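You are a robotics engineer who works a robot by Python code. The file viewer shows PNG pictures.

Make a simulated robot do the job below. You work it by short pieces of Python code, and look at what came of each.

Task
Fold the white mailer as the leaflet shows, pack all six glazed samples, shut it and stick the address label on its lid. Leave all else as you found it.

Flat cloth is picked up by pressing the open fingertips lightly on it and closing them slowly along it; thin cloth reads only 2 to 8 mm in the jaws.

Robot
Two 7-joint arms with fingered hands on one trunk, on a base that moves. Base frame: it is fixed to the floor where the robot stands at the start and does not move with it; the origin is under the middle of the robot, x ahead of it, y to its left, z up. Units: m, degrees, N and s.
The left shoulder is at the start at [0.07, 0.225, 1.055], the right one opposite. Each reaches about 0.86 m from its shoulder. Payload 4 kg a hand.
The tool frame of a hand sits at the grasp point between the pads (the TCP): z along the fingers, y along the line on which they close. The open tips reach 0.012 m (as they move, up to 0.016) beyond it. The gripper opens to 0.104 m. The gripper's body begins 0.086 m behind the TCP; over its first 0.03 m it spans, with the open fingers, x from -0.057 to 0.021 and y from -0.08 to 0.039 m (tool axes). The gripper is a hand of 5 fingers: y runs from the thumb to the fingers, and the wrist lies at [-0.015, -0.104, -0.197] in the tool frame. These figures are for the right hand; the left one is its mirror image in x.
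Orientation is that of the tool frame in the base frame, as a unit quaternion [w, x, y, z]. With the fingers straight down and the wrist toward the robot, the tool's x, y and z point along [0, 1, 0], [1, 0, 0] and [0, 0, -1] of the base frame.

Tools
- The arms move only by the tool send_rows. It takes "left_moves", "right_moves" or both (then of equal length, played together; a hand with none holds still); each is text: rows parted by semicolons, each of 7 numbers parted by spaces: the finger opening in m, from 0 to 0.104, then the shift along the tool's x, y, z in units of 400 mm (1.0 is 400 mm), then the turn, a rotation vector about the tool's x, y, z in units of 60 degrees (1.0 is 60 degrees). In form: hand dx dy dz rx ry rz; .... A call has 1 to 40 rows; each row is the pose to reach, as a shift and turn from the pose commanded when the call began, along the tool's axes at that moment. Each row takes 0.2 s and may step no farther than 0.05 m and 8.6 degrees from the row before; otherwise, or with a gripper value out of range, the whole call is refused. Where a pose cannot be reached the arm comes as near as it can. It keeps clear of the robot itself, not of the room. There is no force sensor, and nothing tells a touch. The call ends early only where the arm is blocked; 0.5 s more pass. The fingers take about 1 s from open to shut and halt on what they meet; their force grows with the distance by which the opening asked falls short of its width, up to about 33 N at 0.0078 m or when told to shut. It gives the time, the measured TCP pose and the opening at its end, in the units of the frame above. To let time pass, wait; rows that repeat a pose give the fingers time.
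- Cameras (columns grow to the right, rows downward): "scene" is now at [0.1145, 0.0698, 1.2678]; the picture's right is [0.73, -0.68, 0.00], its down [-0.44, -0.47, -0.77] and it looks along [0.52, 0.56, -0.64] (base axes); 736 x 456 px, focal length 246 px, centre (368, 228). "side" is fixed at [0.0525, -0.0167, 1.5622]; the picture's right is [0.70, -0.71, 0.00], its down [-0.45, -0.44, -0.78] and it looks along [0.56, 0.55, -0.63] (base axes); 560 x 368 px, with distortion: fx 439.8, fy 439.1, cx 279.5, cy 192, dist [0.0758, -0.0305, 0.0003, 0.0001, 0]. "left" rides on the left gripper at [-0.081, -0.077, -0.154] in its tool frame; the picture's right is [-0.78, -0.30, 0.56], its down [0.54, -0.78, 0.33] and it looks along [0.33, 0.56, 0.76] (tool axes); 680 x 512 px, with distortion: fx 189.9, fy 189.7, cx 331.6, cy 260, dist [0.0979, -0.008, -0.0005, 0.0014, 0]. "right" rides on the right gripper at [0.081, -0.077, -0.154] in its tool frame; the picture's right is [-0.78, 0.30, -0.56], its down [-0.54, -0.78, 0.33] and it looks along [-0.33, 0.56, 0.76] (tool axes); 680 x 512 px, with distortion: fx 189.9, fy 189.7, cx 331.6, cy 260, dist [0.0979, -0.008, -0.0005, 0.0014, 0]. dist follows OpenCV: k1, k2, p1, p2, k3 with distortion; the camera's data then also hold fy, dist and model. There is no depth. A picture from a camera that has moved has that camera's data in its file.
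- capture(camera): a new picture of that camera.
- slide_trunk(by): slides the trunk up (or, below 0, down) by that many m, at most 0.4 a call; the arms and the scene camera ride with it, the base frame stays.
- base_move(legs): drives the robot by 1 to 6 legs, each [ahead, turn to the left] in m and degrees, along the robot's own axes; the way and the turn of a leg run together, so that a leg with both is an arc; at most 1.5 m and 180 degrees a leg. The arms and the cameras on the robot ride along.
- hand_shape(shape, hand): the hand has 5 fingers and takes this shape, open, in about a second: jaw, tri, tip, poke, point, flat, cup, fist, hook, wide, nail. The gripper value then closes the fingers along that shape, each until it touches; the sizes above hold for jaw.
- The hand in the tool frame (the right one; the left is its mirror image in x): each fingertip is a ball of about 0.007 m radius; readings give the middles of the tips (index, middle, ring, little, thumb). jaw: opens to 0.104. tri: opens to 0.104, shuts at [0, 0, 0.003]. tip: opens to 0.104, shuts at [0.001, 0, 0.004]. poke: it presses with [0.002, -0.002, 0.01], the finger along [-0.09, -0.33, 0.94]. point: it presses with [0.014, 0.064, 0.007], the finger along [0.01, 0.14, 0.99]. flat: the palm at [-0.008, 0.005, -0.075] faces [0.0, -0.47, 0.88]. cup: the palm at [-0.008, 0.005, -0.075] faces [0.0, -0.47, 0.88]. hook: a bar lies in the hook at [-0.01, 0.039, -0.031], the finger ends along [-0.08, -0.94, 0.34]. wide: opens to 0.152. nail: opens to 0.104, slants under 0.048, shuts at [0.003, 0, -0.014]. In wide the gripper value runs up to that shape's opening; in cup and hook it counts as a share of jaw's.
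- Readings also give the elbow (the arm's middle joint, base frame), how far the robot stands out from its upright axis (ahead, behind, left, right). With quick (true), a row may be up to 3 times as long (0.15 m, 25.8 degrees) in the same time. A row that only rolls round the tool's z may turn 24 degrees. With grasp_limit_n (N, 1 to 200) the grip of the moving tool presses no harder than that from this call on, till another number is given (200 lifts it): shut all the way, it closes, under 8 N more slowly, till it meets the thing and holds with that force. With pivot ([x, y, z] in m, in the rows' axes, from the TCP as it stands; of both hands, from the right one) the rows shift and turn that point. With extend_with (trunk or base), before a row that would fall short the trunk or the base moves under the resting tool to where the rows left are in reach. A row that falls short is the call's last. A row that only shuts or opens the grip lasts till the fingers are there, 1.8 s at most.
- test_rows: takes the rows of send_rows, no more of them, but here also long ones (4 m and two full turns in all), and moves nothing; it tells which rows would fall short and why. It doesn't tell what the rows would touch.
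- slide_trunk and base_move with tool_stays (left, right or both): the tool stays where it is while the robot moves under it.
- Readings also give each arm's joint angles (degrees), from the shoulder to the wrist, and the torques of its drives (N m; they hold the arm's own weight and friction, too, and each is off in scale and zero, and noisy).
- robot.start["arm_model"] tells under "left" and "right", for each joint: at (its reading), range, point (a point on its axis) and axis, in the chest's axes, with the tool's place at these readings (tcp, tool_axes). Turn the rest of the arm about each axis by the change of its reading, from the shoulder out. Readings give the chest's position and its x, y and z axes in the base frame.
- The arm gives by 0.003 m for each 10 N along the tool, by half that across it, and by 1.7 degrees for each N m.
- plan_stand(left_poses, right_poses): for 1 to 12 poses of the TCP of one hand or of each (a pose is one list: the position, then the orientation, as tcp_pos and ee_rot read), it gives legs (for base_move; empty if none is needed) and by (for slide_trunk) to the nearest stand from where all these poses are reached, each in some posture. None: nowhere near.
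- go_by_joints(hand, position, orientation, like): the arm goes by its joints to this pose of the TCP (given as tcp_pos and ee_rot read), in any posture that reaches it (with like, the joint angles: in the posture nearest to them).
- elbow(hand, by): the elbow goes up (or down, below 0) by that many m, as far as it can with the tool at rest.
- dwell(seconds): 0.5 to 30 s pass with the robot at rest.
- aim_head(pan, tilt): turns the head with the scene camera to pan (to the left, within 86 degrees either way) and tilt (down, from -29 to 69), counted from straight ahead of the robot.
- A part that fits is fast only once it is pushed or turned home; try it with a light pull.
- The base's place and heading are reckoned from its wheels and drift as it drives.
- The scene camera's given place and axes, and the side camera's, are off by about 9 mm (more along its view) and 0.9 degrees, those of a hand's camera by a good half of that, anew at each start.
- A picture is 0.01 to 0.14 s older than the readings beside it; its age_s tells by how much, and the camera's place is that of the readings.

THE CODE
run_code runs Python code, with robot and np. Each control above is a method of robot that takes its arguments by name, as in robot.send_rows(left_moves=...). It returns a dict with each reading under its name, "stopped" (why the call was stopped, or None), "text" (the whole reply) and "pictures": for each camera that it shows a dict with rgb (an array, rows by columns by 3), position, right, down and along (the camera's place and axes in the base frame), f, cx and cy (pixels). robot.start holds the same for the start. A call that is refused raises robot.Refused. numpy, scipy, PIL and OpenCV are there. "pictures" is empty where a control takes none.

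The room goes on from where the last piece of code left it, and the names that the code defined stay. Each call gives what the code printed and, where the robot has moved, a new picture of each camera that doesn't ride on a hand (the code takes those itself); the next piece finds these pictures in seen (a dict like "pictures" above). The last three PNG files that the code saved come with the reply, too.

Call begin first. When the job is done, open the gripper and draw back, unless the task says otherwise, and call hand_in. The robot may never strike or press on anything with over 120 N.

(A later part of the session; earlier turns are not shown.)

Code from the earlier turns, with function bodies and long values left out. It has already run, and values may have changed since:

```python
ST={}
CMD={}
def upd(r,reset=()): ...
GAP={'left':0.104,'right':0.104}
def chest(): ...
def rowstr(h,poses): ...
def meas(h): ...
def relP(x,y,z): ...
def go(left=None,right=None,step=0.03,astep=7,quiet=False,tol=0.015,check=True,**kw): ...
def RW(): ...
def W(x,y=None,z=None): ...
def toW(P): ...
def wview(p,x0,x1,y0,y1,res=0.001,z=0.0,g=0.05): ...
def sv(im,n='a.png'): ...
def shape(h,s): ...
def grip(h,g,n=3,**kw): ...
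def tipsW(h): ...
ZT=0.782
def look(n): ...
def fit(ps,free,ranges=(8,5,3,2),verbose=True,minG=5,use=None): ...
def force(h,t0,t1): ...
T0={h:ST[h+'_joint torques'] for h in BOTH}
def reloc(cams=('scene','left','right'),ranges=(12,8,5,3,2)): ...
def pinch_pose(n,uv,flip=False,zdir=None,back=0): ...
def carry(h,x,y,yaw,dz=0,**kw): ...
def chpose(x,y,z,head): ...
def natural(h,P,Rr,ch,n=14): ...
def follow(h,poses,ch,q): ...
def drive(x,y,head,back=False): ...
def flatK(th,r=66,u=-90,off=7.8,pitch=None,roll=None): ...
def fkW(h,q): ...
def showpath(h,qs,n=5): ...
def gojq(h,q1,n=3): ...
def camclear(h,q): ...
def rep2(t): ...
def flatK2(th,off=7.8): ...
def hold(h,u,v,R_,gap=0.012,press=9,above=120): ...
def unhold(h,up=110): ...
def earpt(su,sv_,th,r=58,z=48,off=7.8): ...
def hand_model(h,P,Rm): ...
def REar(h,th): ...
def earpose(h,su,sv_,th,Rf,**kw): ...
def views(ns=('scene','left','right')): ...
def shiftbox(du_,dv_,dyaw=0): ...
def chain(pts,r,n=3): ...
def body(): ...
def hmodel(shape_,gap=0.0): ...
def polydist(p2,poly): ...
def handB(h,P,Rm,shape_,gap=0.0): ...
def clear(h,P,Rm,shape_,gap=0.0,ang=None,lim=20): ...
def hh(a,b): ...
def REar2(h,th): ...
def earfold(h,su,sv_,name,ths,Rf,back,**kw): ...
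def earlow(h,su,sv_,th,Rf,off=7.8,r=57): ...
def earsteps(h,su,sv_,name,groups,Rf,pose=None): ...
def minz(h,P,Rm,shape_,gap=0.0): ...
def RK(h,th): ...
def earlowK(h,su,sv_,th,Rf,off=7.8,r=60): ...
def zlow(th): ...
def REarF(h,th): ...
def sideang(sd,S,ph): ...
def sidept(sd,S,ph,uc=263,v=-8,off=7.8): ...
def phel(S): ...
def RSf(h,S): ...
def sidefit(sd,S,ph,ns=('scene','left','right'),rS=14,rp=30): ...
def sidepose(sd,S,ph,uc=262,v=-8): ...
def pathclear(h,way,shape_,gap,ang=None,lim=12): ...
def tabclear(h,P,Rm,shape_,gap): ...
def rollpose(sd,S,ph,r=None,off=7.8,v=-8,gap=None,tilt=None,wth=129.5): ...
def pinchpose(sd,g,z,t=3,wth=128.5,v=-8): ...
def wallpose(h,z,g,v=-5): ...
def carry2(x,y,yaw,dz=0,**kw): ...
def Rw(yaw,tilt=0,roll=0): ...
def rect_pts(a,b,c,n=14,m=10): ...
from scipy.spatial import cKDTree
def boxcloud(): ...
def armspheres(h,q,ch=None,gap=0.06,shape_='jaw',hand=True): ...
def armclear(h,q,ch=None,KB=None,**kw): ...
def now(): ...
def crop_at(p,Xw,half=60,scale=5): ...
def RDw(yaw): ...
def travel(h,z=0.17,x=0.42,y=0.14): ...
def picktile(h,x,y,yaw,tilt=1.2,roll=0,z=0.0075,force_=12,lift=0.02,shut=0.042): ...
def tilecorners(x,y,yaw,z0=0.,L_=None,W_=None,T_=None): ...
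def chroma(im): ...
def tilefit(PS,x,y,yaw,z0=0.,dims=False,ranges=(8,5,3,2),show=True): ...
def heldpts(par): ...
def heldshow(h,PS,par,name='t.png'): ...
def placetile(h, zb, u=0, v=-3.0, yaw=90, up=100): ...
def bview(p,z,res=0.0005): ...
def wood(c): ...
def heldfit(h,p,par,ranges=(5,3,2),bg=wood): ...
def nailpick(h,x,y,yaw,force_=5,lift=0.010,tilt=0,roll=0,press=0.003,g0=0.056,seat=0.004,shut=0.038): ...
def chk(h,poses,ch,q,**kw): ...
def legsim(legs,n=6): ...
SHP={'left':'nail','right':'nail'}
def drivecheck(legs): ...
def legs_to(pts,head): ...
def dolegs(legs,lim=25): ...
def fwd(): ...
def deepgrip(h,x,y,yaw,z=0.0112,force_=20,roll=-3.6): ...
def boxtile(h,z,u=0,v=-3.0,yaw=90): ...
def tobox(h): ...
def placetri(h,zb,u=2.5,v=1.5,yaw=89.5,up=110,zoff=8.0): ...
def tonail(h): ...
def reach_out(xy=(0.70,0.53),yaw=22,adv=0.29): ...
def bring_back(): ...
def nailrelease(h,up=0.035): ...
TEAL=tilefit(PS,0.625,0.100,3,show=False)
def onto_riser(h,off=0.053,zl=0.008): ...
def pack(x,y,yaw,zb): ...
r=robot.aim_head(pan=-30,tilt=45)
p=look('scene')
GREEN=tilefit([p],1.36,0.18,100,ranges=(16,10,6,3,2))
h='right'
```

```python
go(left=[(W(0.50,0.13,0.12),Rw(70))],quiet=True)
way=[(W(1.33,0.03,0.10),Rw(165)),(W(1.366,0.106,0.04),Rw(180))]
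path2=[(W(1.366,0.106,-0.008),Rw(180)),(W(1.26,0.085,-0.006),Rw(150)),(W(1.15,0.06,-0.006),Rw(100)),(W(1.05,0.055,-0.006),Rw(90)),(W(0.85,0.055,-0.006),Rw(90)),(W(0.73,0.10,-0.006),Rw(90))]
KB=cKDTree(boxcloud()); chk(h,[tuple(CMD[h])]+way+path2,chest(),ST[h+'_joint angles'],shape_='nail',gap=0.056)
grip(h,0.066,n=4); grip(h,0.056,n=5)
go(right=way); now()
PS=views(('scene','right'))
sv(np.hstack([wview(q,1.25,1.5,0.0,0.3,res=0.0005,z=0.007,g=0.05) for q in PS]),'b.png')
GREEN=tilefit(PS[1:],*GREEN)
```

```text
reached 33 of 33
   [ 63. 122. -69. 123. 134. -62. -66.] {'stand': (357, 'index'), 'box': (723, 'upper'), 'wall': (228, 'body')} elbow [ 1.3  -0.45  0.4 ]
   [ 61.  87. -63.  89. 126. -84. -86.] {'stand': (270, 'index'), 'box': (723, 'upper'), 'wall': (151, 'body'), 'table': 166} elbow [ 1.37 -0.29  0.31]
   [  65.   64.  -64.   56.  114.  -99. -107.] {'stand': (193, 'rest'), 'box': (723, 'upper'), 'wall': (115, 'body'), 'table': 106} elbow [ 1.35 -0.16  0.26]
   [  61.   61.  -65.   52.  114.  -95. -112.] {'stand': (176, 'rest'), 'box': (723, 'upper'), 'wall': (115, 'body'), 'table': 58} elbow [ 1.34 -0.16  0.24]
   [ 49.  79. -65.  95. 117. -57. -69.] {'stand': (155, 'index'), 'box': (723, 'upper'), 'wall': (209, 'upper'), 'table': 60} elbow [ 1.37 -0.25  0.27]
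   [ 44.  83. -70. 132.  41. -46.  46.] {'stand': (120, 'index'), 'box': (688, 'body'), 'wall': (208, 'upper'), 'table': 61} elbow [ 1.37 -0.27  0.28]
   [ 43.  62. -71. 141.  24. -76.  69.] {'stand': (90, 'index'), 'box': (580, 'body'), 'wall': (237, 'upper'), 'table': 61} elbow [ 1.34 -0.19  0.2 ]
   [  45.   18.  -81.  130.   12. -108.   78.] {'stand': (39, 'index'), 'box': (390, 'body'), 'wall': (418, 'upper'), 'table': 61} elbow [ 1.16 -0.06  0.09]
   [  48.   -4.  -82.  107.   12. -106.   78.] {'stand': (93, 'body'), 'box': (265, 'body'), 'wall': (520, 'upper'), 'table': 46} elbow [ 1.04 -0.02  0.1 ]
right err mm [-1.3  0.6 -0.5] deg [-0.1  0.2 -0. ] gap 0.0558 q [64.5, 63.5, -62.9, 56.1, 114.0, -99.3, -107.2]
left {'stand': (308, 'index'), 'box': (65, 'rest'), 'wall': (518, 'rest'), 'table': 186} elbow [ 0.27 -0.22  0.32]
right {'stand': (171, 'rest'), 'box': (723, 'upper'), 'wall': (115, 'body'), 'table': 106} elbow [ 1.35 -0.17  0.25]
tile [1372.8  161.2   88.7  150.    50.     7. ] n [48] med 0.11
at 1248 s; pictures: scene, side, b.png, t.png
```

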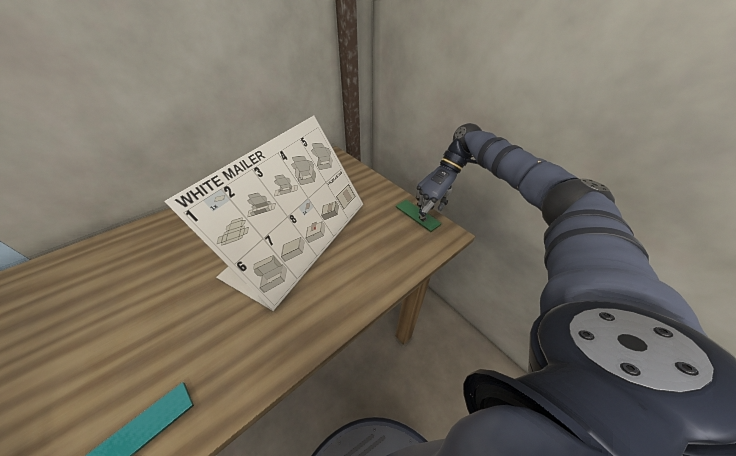

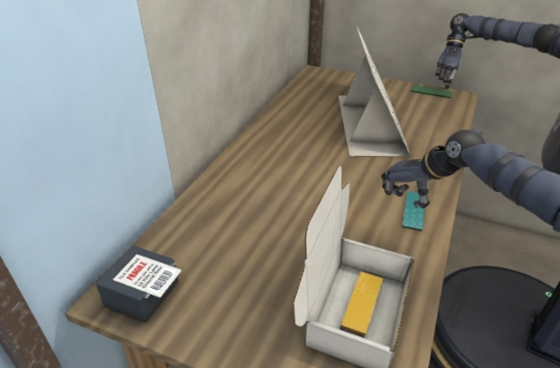

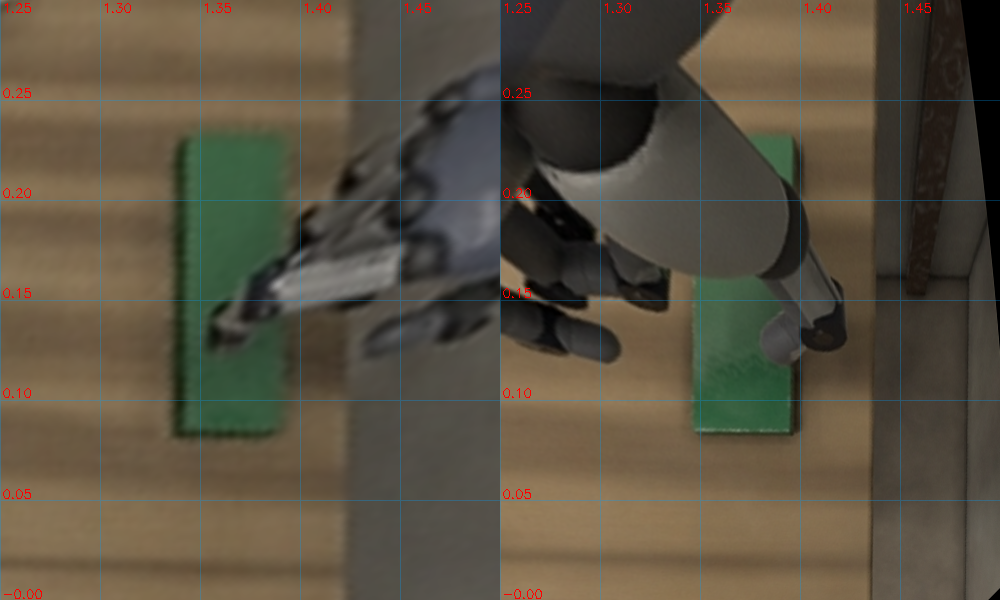

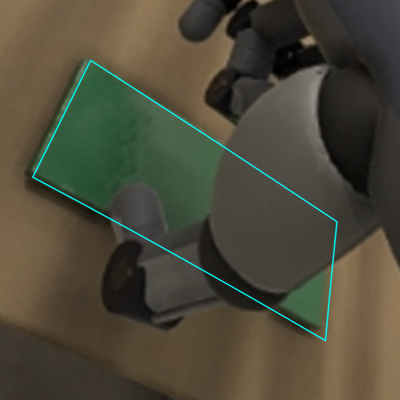

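```python
nailpick('right',1.371,0.107,179.5,force_=8,lift=0.002,seat=0.003)
z=toW(CMD[h][0])[2]
go(right=[(W(1.30,0.10,z),Rw(175)),(W(1.24,0.085,z),Rw(145)),(W(1.15,0.065,z),Rw(100)),(W(1.06,0.058,z),Rw(90))],step=0.012,astep=3); now()
r=robot.aim_head(pan=-15,tilt=55); upd(r)
PS=views(('scene','right'))
sv(np.vstack([wview(q,0.75,1.35,-0.03,0.25,res=0.0007,z=0.007,g=0.05) for q in PS]),'b.png')
```

```text
err [1.  0.1 0.2] down [[1336.8, 107.8, 6.7], [1407.4, 106.3, 6.5]] [-0.6 -0.5  6.6]
gap 0.0439 [[1339.7, 107.5, 5.3], [1399.0, 107.3, 5.6]] [-1.7 -1.3  4.2]
seat 0.0442 [[1339.8, 107.6, 4.9], [1399.1, 107.3, 5.2]] [ 0.3  0.8 10.3]
lifted gap 0.0442 [[0.0011, 0.0292, -0.0141], [0.001, -0.0302, -0.0138]]
right err mm [-0.1  0.5  0.3] deg [0.1 0.1 0. ] gap 0.0438 q [43.3, 64.2, -71.6, 140.6, 24.8, -73.8, 69.0]
left {'stand': (309, 'index'), 'box': (64, 'rest'), 'wall': (517, 'rest'), 'table': 186} elbow [ 0.27 -0.22  0.32]
right {'stand': (102, 'index'), 'box': (587, 'body'), 'wall': (233, 'upper'), 'table': 60} elbow [ 1.35 -0.2   0.21]
at 1263 s; pictures: scene, side, b.png
```

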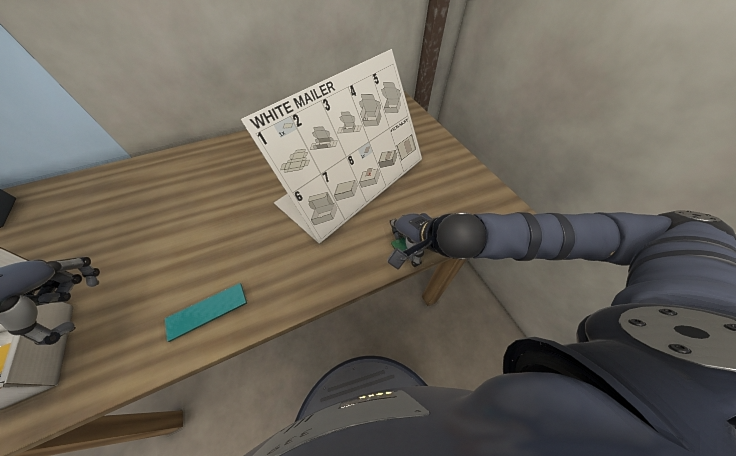

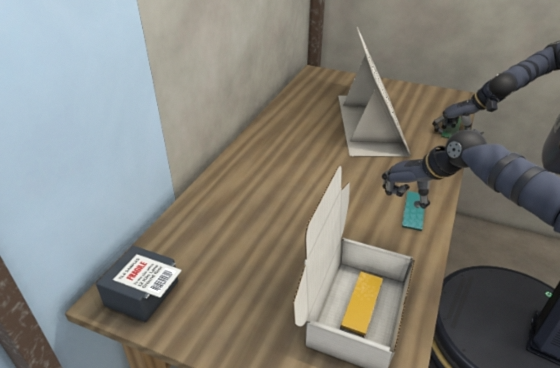

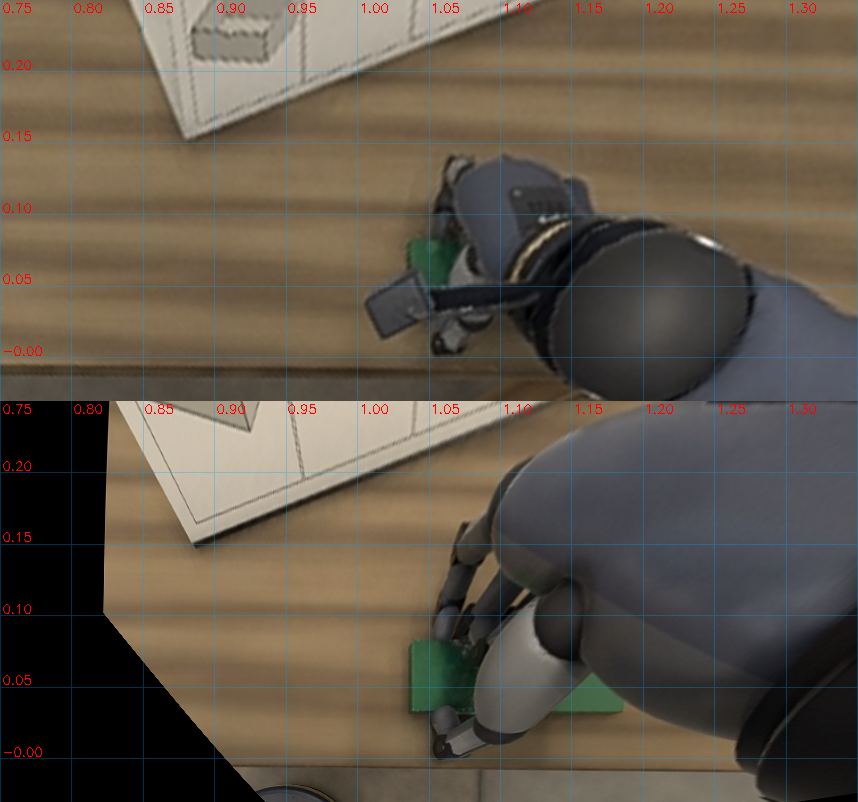

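```python
upd(robot.elbow(hand=h,by=0.09)); print(ST[h+'_joint angles'])
go(right=[(W(0.95,0.055,z),Rw(90))],step=0.012,quiet=True); now()
go(right=[(W(0.83,0.055,z),Rw(90))],step=0.012,quiet=True); now()
go(right=[(W(0.76,0.088,z),Rw(90))],step=0.012,quiet=True); now()
r=robot.aim_head(pan=15,tilt=58); upd(r)
PS=views(('scene','right'))
sv(np.vstack([wview(q,0.5,1.0,-0.03,0.2,res=0.0005,z=0.007,g=0.05) for q in PS]),'b.png')
TEAL=tilefit(PS[1:],0.622,0.098,4,show=False)
```

```text
[86.3, 62.4, -118.9, 140.5, 23.5, -65.5, 88.5]
left {'stand': (309, 'index'), 'box': (64, 'rest'), 'wall': (518, 'rest'), 'table': 186} elbow [ 0.27 -0.21  0.32]
right {'stand': (65, 'index'), 'box': (486, 'body'), 'wall': (312, 'upper'), 'table': 59} elbow [ 1.27 -0.03  0.27]
left {'stand': (310, 'index'), 'box': (64, 'rest'), 'wall': (518, 'rest'), 'table': 186} elbow [ 0.27 -0.21  0.32]
right {'stand': (46, 'rest'), 'box': (369, 'body'), 'wall': (440, 'upper'), 'table': 60} elbow [1.14 0.04 0.23]
left {'stand': (309, 'index'), 'box': (65, 'rest'), 'wall': (518, 'rest'), 'table': 186} elbow [ 0.27 -0.21  0.32]
right {'stand': (62, 'rest'), 'box': (294, 'body'), 'wall': (504, 'upper'), 'table': 60} elbow [1.07 0.05 0.23]
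tile [618.4 101.2   4.8 150.   50.    7. ] n [82] med 0.27
at 1273 s; pictures: scene, side, b.png
```

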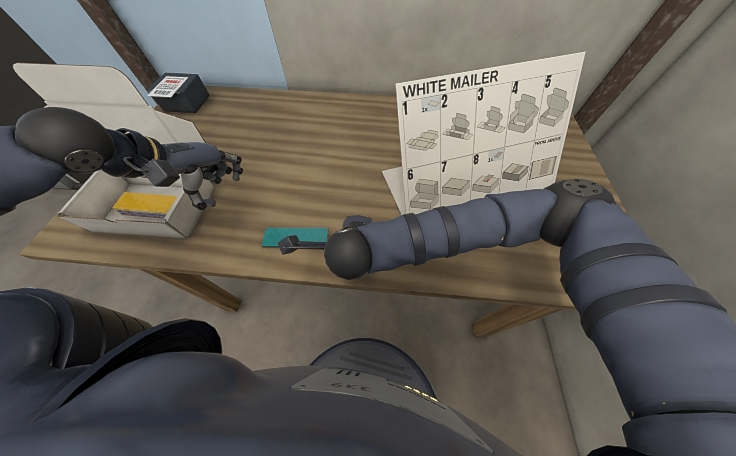

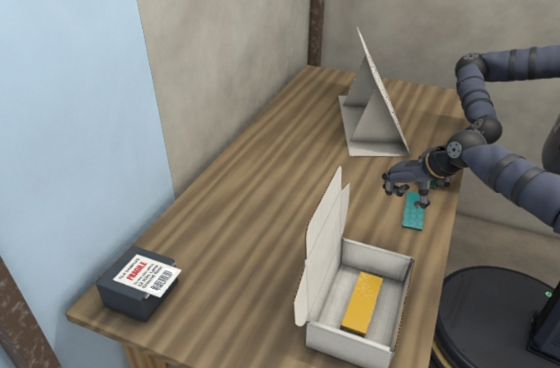

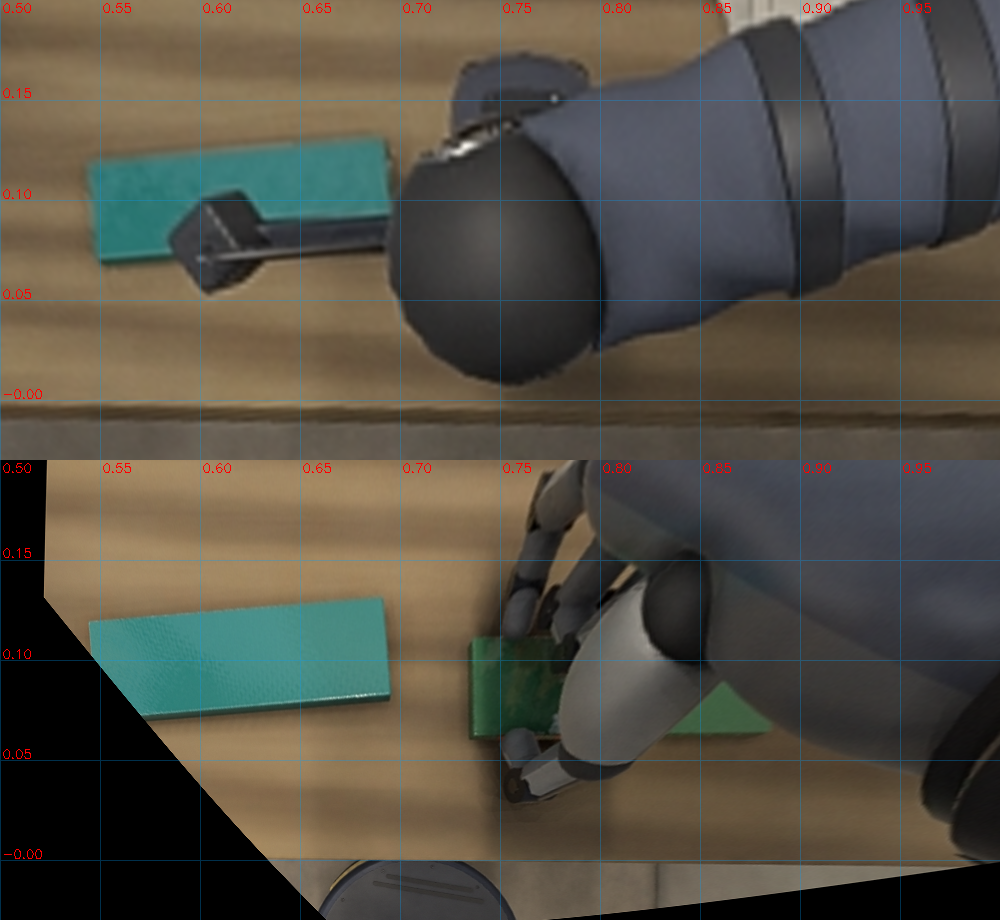

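```python
go(left=[(W(0.41,0.09,0.13),Rw(80))],quiet=True)
print(hh((*CMD['left'],'nail',0.056),(W(0.663,0.105,0.06),Rw(92),'nail',0.056)))
P,Rm=CMD[h]; p=toW(P)
go(right=[(W(p[0],p[1],-0.0125),Rm)]*2,step=0.002,quiet=True)
go(right=[(W(0.745,0.10,0.009),Rm)],step=0.004,quiet=True); print('lifted',ST[h+'_finger_gap'],toW(tipsW(h))[[0,4],2].round(4))
go(right=[(W(0.663,0.105,0.009),Rw(92))],step=0.01,quiet=True); print('over',ST[h+'_finger_gap'],toW(meas(h)[0]).round(4))
go(right=[(W(0.663,0.105,-0.001),Rw(92))],step=0.002,quiet=True)
P,Rm=CMD[h]; dz=np.array([0,0,0.001])
rows=[(P+dz*0.5,Rm,0.050),(P+dz*1.5,Rm,0.053),(P+dz*4,Rm,0.057),(P+dz*5,Rm,0.057),(P+dz*5,Rm,0.057)]
r=robot.send_rows(right_moves=rowstr(h,rows),grasp_limit_n=200); upd(r); CMD[h]=[rows[-1][0],Rm]; GAP[h]=0.057
go(right=[(P+dz*25,Rm),(P+dz*70,Rm)],step=0.008,quiet=True)
dolegs([[-0.07,0]])
way=[(W(0.76,0.02,0.10),Rw(130)),(W(0.92,-0.02,0.12),Rw(160)),(W(1.10,-0.07,0.14),Rw(160)),(relP(0.28,-0.42,ZT+0.15),Rw(140))]
chk(h,[tuple(CMD[h])]+way,chest(),ST[h+'_joint angles'],shape_='nail',gap=0.056)
go(right=way); now()
h='left'; go(left=[(W(0.55,0.10,0.10),Rw(88)),(W(0.715,0.105,0.06),Rw(91))]); shape(h,'tri'); SHP[h]='tri'; grip(h,0.07); now()
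PS=views(('scene','left'))
sv(np.hstack([wview(q,0.52,0.84,0.03,0.2,res=0.0005,z=0.011,g=0.05) for q in PS]),'b.png')
```

```text
(75, 'body', 'body')
lifted 0.0436 [0.0212 0.0222]
over 0.0437 [0.6629 0.1039 0.0088]
('left', 'box') ((70, 'index'), [0.8, -0.35, 80.31])
end [ 0.796 -0.365  0.318 80.307]
stopped None [ 0.796 -0.365  0.319] 80.6
 reached 17 of 17
   [  74.  -15.  -89.   98.   38. -102.   94.] {'stand': (203, 'rest'), 'box': (248, 'body'), 'wall': (532, 'upper'), 'table': 135} elbow [ 0.97 -0.02  0.23]
   [ 79.  15. -85. 123.  51. -78.  59.] {'stand': (155, 'rest'), 'box': (333, 'index'), 'wall': (432, 'upper'), 'table': 167} elbow [ 1.15 -0.03  0.26]
   [ 81.  52. -80. 133.  87. -59.   1.] {'stand': (187, 'rest'), 'box': (492, 'index'), 'wall': (269, 'upper'), 'table': 192} elbow [ 1.31 -0.16  0.29]
   [ 78.  89. -74. 132. 116. -64. -41.] {'stand': (290, 'index'), 'box': (675, 'index'), 'wall': (219, 'upper')} elbow [ 1.36 -0.36  0.32]
   [ 79. 119. -78. 123. 127. -69. -61.] {'stand': (409, 'index'), 'box': (745, 'upper'), 'wall': (240, 'body')} elbow [ 1.3  -0.52  0.35]
right err mm [ 0.8 -0.1 -0.1] deg [-0.2  0.   0. ] gap 0.0569 q [77.7, 119.4, -77.2, 123.2, 128.3, -68.5, -61.7]
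left {'stand': (444, 'index'), 'box': (48, 'rest'), 'wall': (633, 'rest'), 'table': 198} elbow [ 0.28 -0.38  0.33]
right {'stand': (401, 'rest'), 'box': (746, 'upper'), 'wall': (239, 'body')} elbow [ 1.3  -0.52  0.35]
left err mm [-0.3  1.  -1.5] deg [-0.3  0.2  0.3] gap 0.0559 q [81.0, 48.7, -92.8, 133.3, 42.4, -91.3, 96.3]
left {'stand': (126, 'index'), 'box': (160, 'upper'), 'wall': (554, 'index'), 'table': 125} elbow [0.39 0.01 0.27]
right {'stand': (400, 'rest'), 'box': (744, 'upper'), 'wall': (239, 'body')} elbow [ 1.3  -0.52  0.34]
at 1298 s; pictures: scene, side, b.png
```

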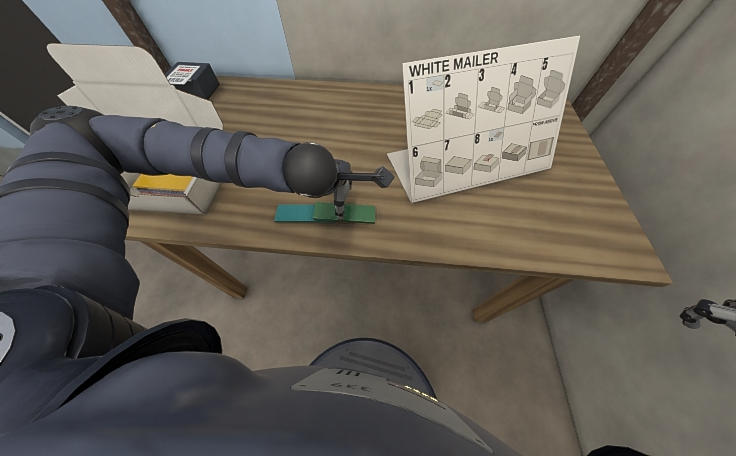

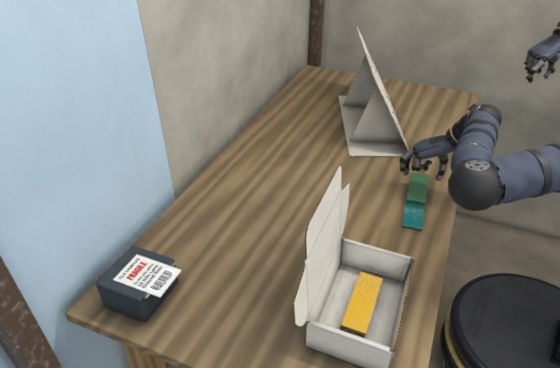

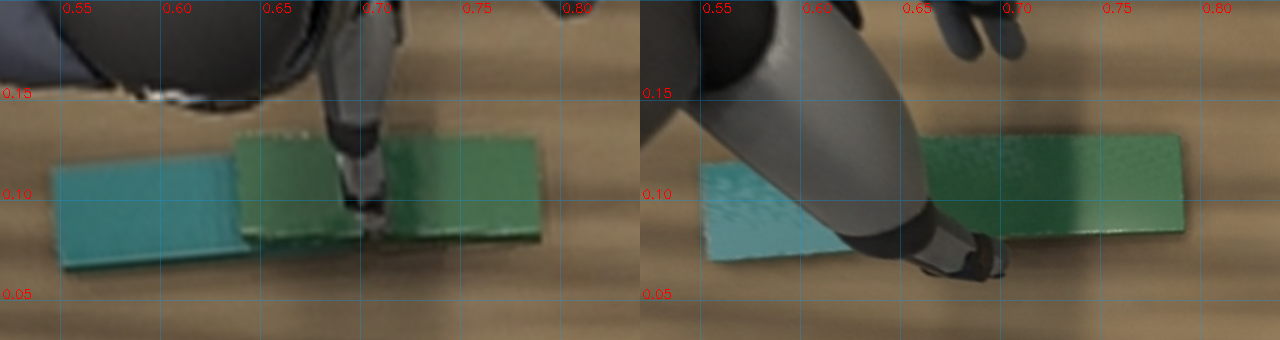

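```python
def finishpack(zb,u=1.5,zoff=9.0):
    h='left'
    g=ST[h+'_finger_gap']; t=np.array(ST[h+'_fingertips']); span=((t[0,1]+t[1,1])/2-t[4,1])*1000; print(g,span); assert span>58.0
    tobox(h)
    fit(views(('scene','left')),['x','y','yaw'],ranges=(6,4,2))
    go(left=[boxtile(h,108,u=u,v=1),boxtile(h,zb+34,u=u,v=1)],step=0.012,quiet=True)
    PS=views(('scene','left')); fit(PS,['x','y','yaw'],ranges=(4,3,2))
    placetri(h,zb,u=u,v=1.0,yaw=90,zoff=zoff)
    PS=views(('scene','left')); fit(PS,['x','y','yaw'],ranges=(4,3,2))
    sv(np.hstack([bview(p,zb+7) for p in PS]),'a.png')
r=robot.aim_head(pan=20,tilt=50); upd(r)
deepgrip('left',0.716,0.108,91.5,roll=4.1,z=0.0115)
P,Rm=CMD[h]; z=toW(P)[2]
go(left=[(W(0.69,0.18,z),Rw(90.5,1.2)),(W(0.51,0.17,z),Rw(90.5,1.2))],step=0.015,quiet=True)
HP=heldfit(h,look(h),[1,0,4,-1,0.5,0]); print(HP.round(1)); heldshow(h,views(('scene',h)),HP,'b.png')
assert HP[2]<8
finishpack(29.3)
```

```text
err [-0.9  1.8  0.4] down [[722.8, 149.8, 10.8], [705.8, 148.9, 11.1], [716.5, 66.0, 9.4]] [-0.1  0.5  1.6]
gap 0.0417 [[722.5, 136.9, 10.3], [706.0, 136.8, 10.4], [716.5, 77.3, 10.0]]
lifted gap 0.0412 ZG 0.0134 [[-0.0073, 0.028, 0.0032], [0.0091, 0.0283, 0.0042], [0.0002, -0.0314, 0.0028]]
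[ 2.1  0.   5.7 -0.5 -0.4  0. ]
0.0411 59.55
{}
gap 0.041 [82.1, 103.9, -85.0, 93.6, 92.1, -49.1, -0.6]
fit n 885 med 0.26 (array([0.2445, 0.153 ]), np.float64(0.47)) {}
fit n 964 med 0.23 (array([0.2435, 0.1535]), np.float64(0.4)) {}
tips [[-0.0073, 0.028, 0.0032], [0.0091, 0.0283, 0.0042], [0.0002, -0.0314, 0.0028]] ymid -1.6
at [ 1.2  1.4 39. ] aim z 38.3 [-0.2 -0.1  5.6]
open 0.0643 [[10.6, 39.0, 35.9], [-6.5, 39.6, 34.9], [3.4, -40.0, 34.9]]
fit n 966 med 0.26 (array([0.2442, 0.1527]), np.float64(0.47)) {}
at 1324 s; pictures: scene, side, b.png, a.png
```

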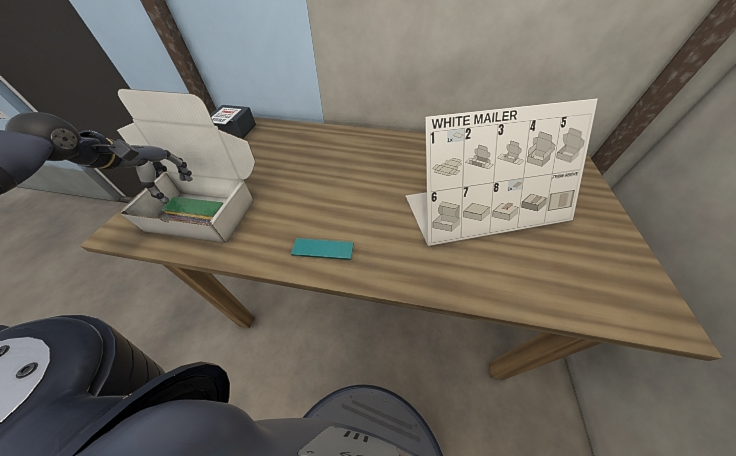

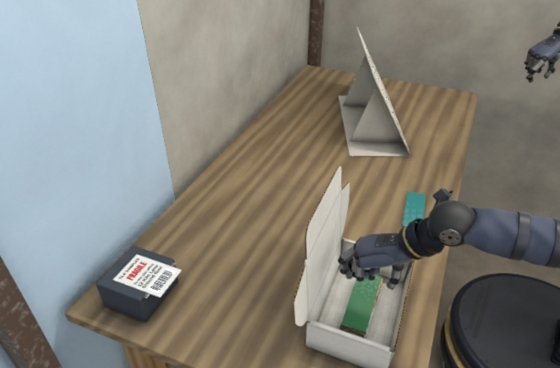

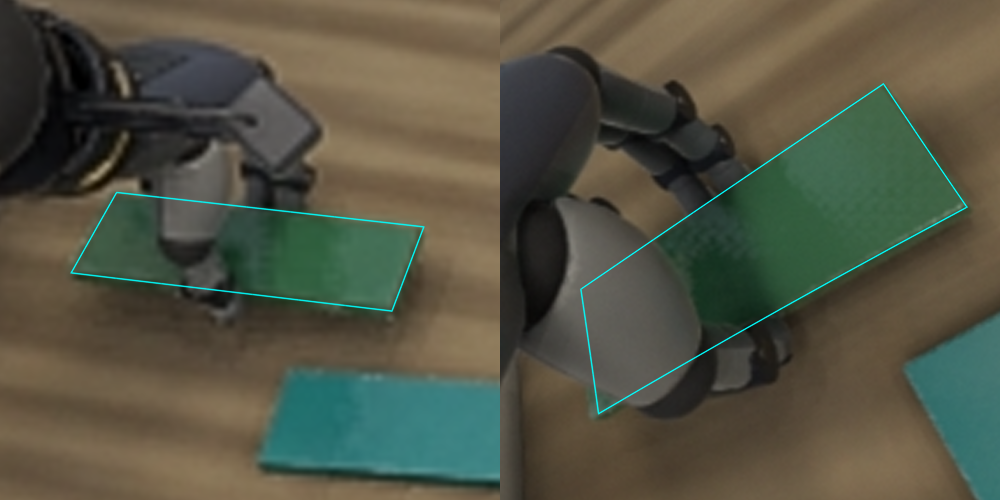

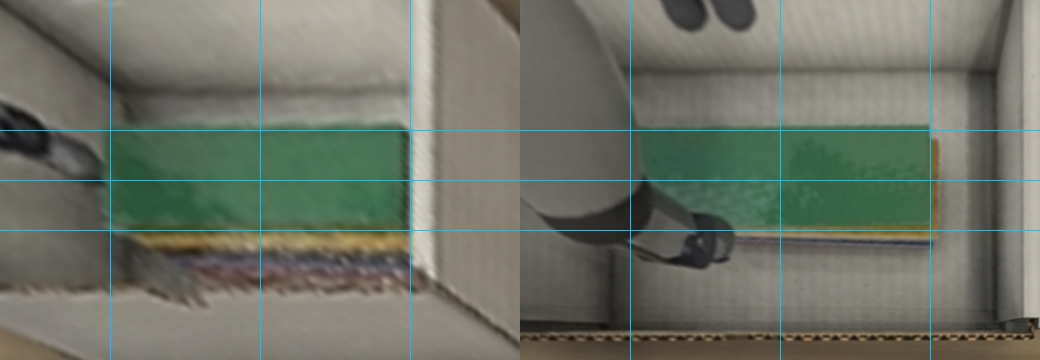

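```python
go(left=[boxtile('left',120,v=-25),(W(0.48,0.12,0.12),Rw(88))],quiet=True); tonail('left')
go(left=[(W(0.60,0.10,0.045),Rw(94))],quiet=True)
TEAL=tilefit([look('left')],0.621,0.101,4.8)
nailpick('left',TEAL[0],TEAL[1],90+TEAL[2],force_=8,lift=0,seat=0.005)
grip(h,0.038,n=4,grasp_limit_n=18); print(ST[h+'_finger_gap'],(toW(tipsW(h))[[0,4]]*1000).round(1).tolist())
P,Rm=CMD[h]; P=P.copy(); P[2]=ZT-0.002; go(left=[(P,Rm)],step=0.003,quiet=True)
def hrep():
    global HP
    t=np.array(ST[h+'_fingertips']); HP[1]=(t[0,1]+t[4,1])*500; HP=heldfit(h,look(h),HP); print(ST['t'],HP.round(1),'gap',ST[h+'_finger_gap'],'span',((t[0,1]-t[4,1])*1000).round(1),'tipz',(t[[0,4],2]*1000).round(1),'z',toW(meas(h)[0])[2].round(4))
HP=np.array([0,0,-12,0,0,0.]); hrep(); heldshow(h,views(('scene',h)),HP,'a.png')
z=toW(P)[2]
for k in range(3):
    go(left=[(W(0.53,0.16,z),Rw(90)),(W(0.68,0.17,z),Rw(92)),(W(0.60,0.12,z),Rw(90))],step=0.018,quiet=True); hrep()
    if ST[h+'_finger_gap']<0.0405: break
heldshow(h,views(('scene',h)),HP,'b.png')
```

```text
tile [619.4 101.5   5.6 150.   50.    7. ] n [84] med 0.74
err [0.2 1.9 0.7] down [[615.3, 136.4, 6.4], [621.8, 66.4, 6.8]] [-1.1  0.2  6.3]
gap 0.0439 [[617.1, 132.3, 6.1], [622.4, 71.9, 6.3]] [0.4 2.1 2.6]
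seat 0.0441 [[617.6, 130.6, 5.3], [623.3, 69.9, 5.9]] [ 0.3  1.3 11.3]
0.0448 [[617.6, 130.3, 4.9], [623.7, 71.5, 5.0]]
1339.0 [ 0.2  0.4 -9.7  3.7 -2.7  0. ] gap 0.044 span 60.2 tipz [-14.  -13.9] z -0.0023
1343.6 [ -0.3   0.7 -12.4   6.5  -2.9   0. ] gap 0.0437 span 59.4 tipz [-14.1 -13.8] z -0.0026
1348.0 [ -0.4   0.7 -11.8   6.5  -3.    0. ] gap 0.0437 span 59.4 tipz [-14.1 -13.8] z -0.0027
1352.5 [ -0.1   0.3 -11.5   7.1  -4.2   0. ] gap 0.0435 span 58.6 tipz [-14.6 -13.8] z -0.002
at 1352 s; pictures: scene, side, t.png, a.png, b.png
```

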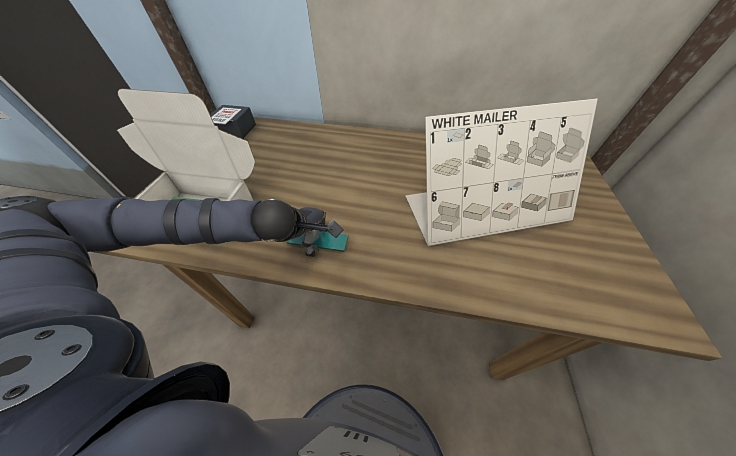

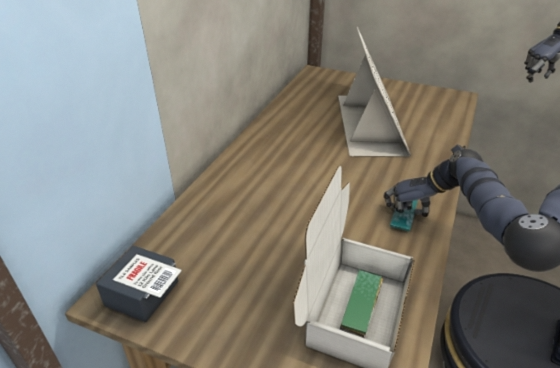

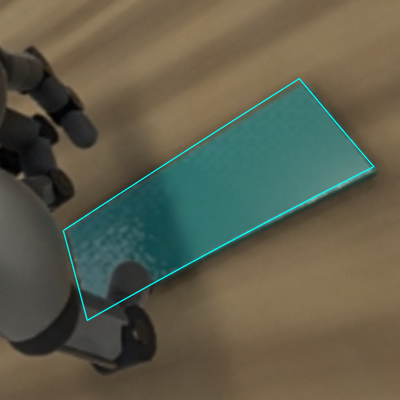

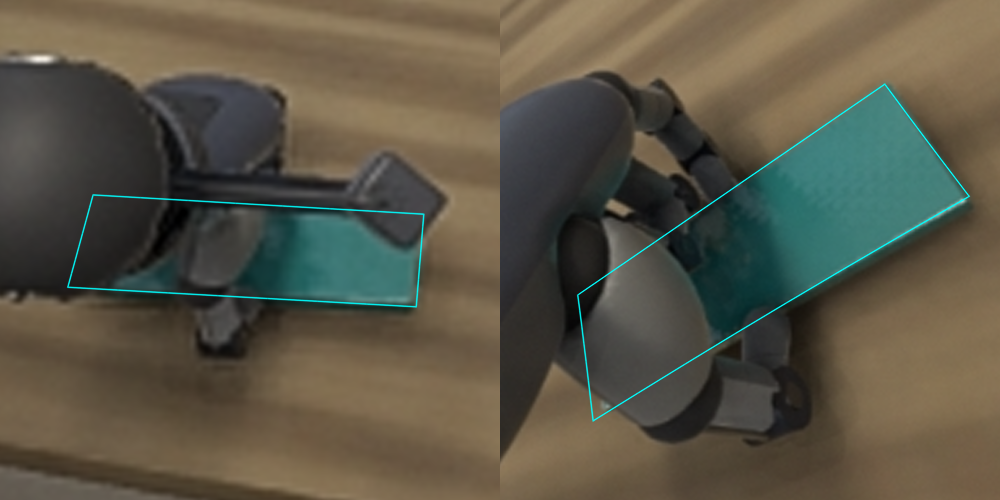

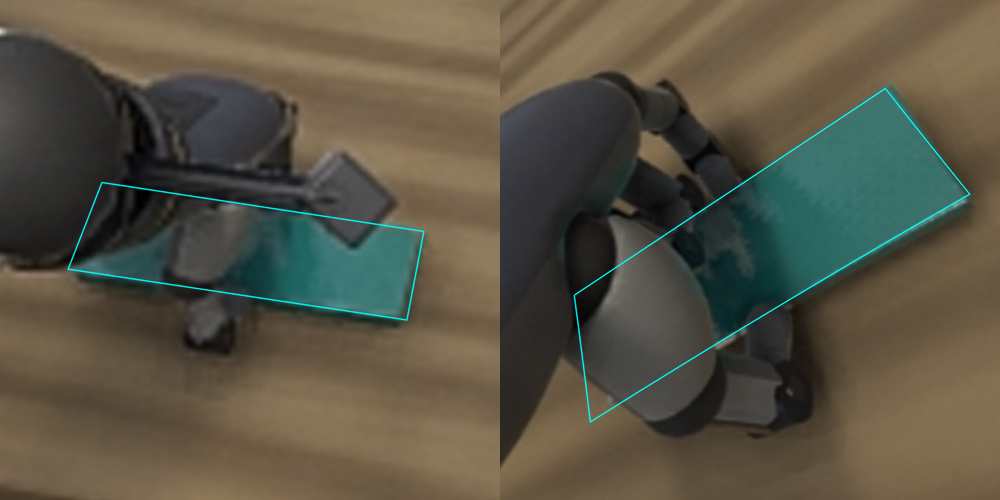

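```python
P,Rm=CMD[h]; p=toW(P); go(left=[(W(p[0],p[1],-0.011),Rm)],step=0.002,quiet=True)
grip(h,0.038,n=2,grasp_limit_n=8); z=-0.0065
go(left=[(W(p[0],p[1],z),Rm),(W(0.63,0.11,z),Rw(45)),(W(0.66,0.09,z),Rw(0))],step=0.012,astep=4); now()
r=robot.aim_head(pan=20,tilt=58); upd(r)
PS=views(('scene','left'))
sv(np.vstack([np.hstack([wview(q,0.53,0.78,-0.05,0.18,res=0.0005,z=zz,g=0.05) for q in PS]) for zz in (0.0,0.007)]),'b.png')
```

```text
left err mm [-1.1  1.5 -0.4] deg [0.  0.3 0.3] gap 0.0436 q [70.7, 67.8, -89.2, 113.5, 102.2, -48.3, -45.6]
left {'stand': (147, 'rest'), 'box': (129, 'fore'), 'wall': (571, 'body'), 'table': 60} elbow [ 0.31 -0.07  0.26]
right {'stand': (401, 'rest'), 'box': (745, 'upper'), 'wall': (238, 'body')} elbow [ 1.3  -0.52  0.35]
at 1362 s; pictures: scene, side, b.png
```

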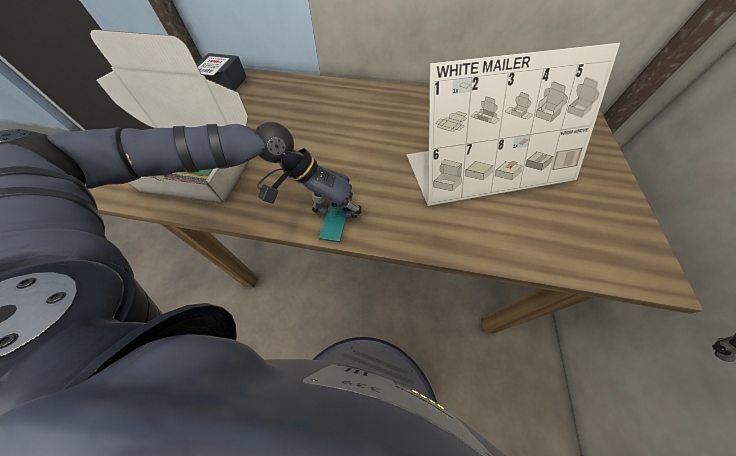

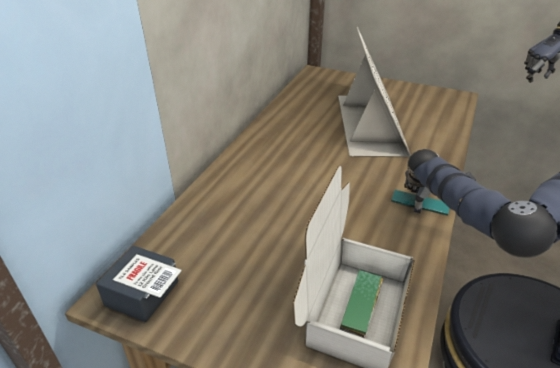

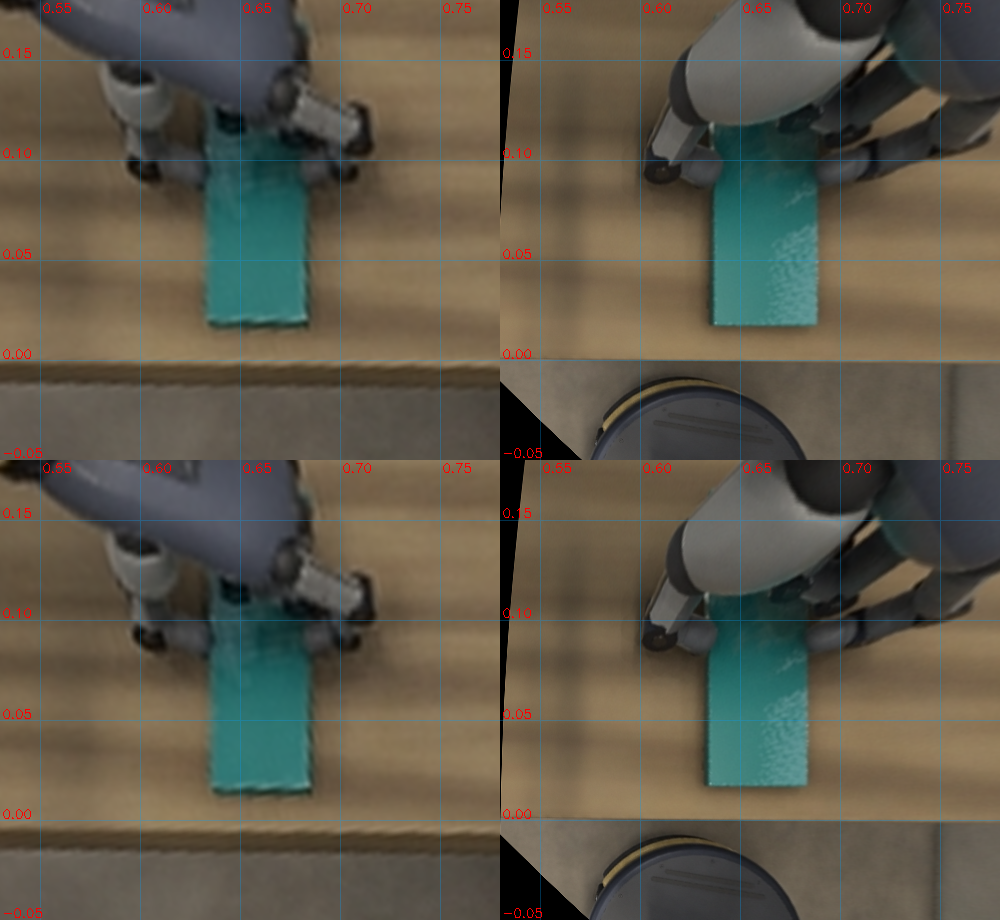

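```python
go(left=[(W(0.66,0.0145,z),Rw(0))],step=0.006); print(toW(meas(h)[0]))
nailrelease(h,up=0.045)
shape(h,'tri'); SHP[h]='tri'; grip(h,0.07)
go(left=[(W(0.66,-0.017,0.045),Rw(0,1.2))],quiet=True)
PS=views(('scene','left'))
sv(np.vstack([np.hstack([wview(q,0.53,0.78,-0.09,0.12,res=0.0005,z=zz,g=0.025) for q in PS]) for zz in (0.0,0.007)]),'b.png')
```

```text
left err mm [-2.1  1.3  0.9] deg [0.1 0.2 0.3] gap 0.0436 q [67.5, 75.4, -90.6, 128.5, 92.3, -44.0, -35.9]
[ 0.6585  0.0165 -0.0056]
at 1372 s; pictures: scene, side, b.png
```

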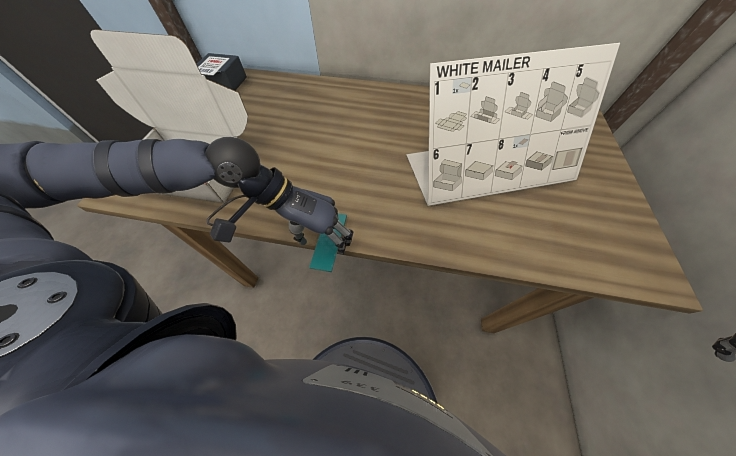

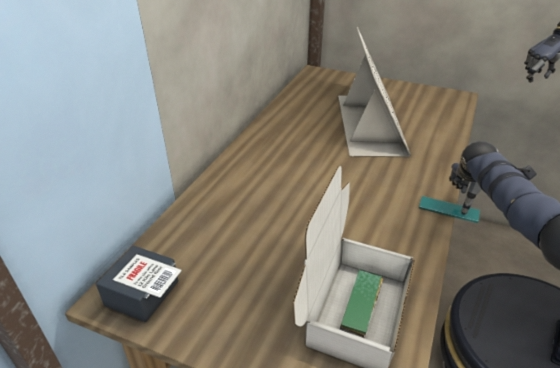

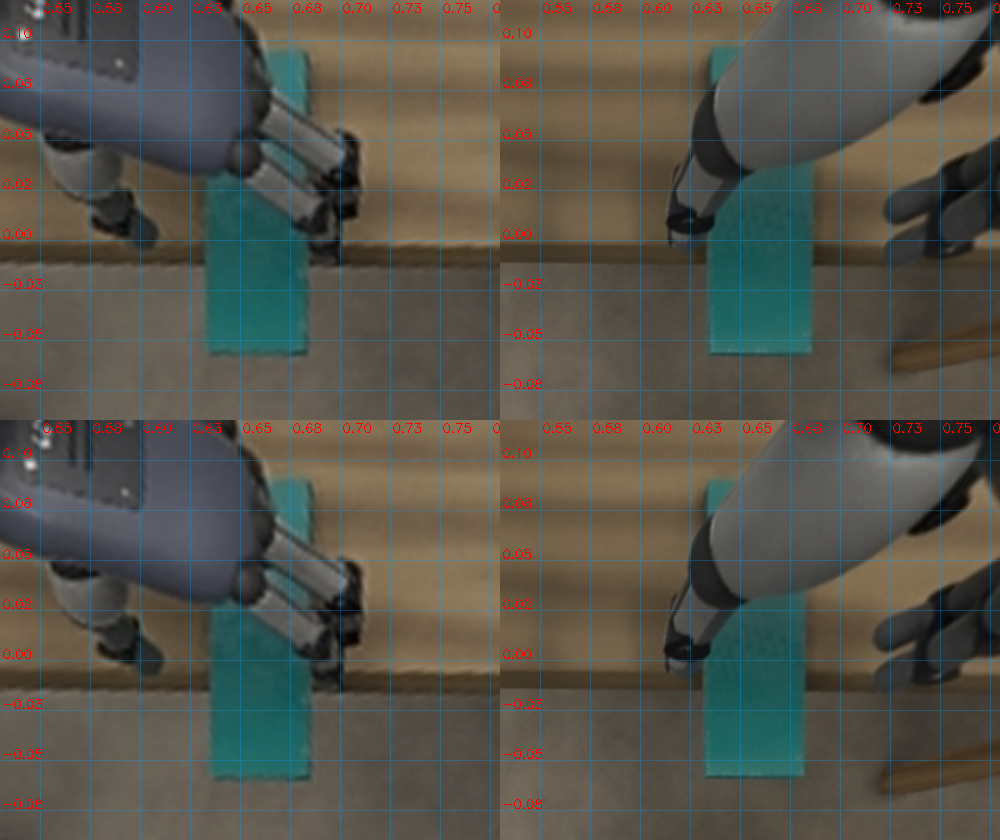

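```python
R_=Rw(0,1.2); x,y,z=0.6575,-0.0185,0.0067
go(left=[(W(x,y,0.026),R_,0.068)],step=0.01,quiet=True)
e=toW(meas(h)[0])-np.array([x,y,0.026]); c=np.clip(e,-0.003,0.003); T0[h]=ST[h+'_joint torques']
go(left=[(W(x-c[0],y-c[1],z-c[2]),R_)],step=0.003,quiet=True)
print('down',(toW(tipsW(h))[[0,1,4]]*1000).round(1).tolist(),force(h,T0[h],ST[h+'_joint torques']))
assert toW(tipsW(h))[[0,1,4],2].max()<0.006
grip(h,0.056,n=2); grip(h,0.052,n=2); grip(h,0.034,n=4,grasp_limit_n=30)
print('gap',ST[h+'_finger_gap'],(toW(tipsW(h))[[0,1,4]]*1000).round(1).tolist())
P,Rm=CMD[h]; go(left=[(P+[0,0,0.008],Rm)],step=0.002,quiet=True)
go(left=[(W(0.655,0.08,z+0.010),Rm)],step=0.008,quiet=True)
print('gap',ST[h+'_finger_gap'],np.round(ST[h+'_fingertips'],4)[[0,1,4]].tolist())
HP=np.array([34.5,0,3.5,0,0,0.]); heldshow(h,views(('scene',h)),HP,'a.png'); ps0=look('side'); pl0=look('left')
```

```text
down [[699.2, -25.8, 0.8], [698.7, -7.1, 0.7], [615.2, -16.5, 0.5]] [ 1.1  1.  -0.2]
gap 0.0385 [[687.3, -25.3, 1.1], [687.6, -8.5, 0.8], [628.7, -16.8, -0.0]]
gap 0.0392 [[-0.0086, 0.0292, 0.0035], [0.0086, 0.0287, 0.0042], [0.0006, -0.03, 0.0028]]
at 1383 s; pictures: scene, side, a.png
```

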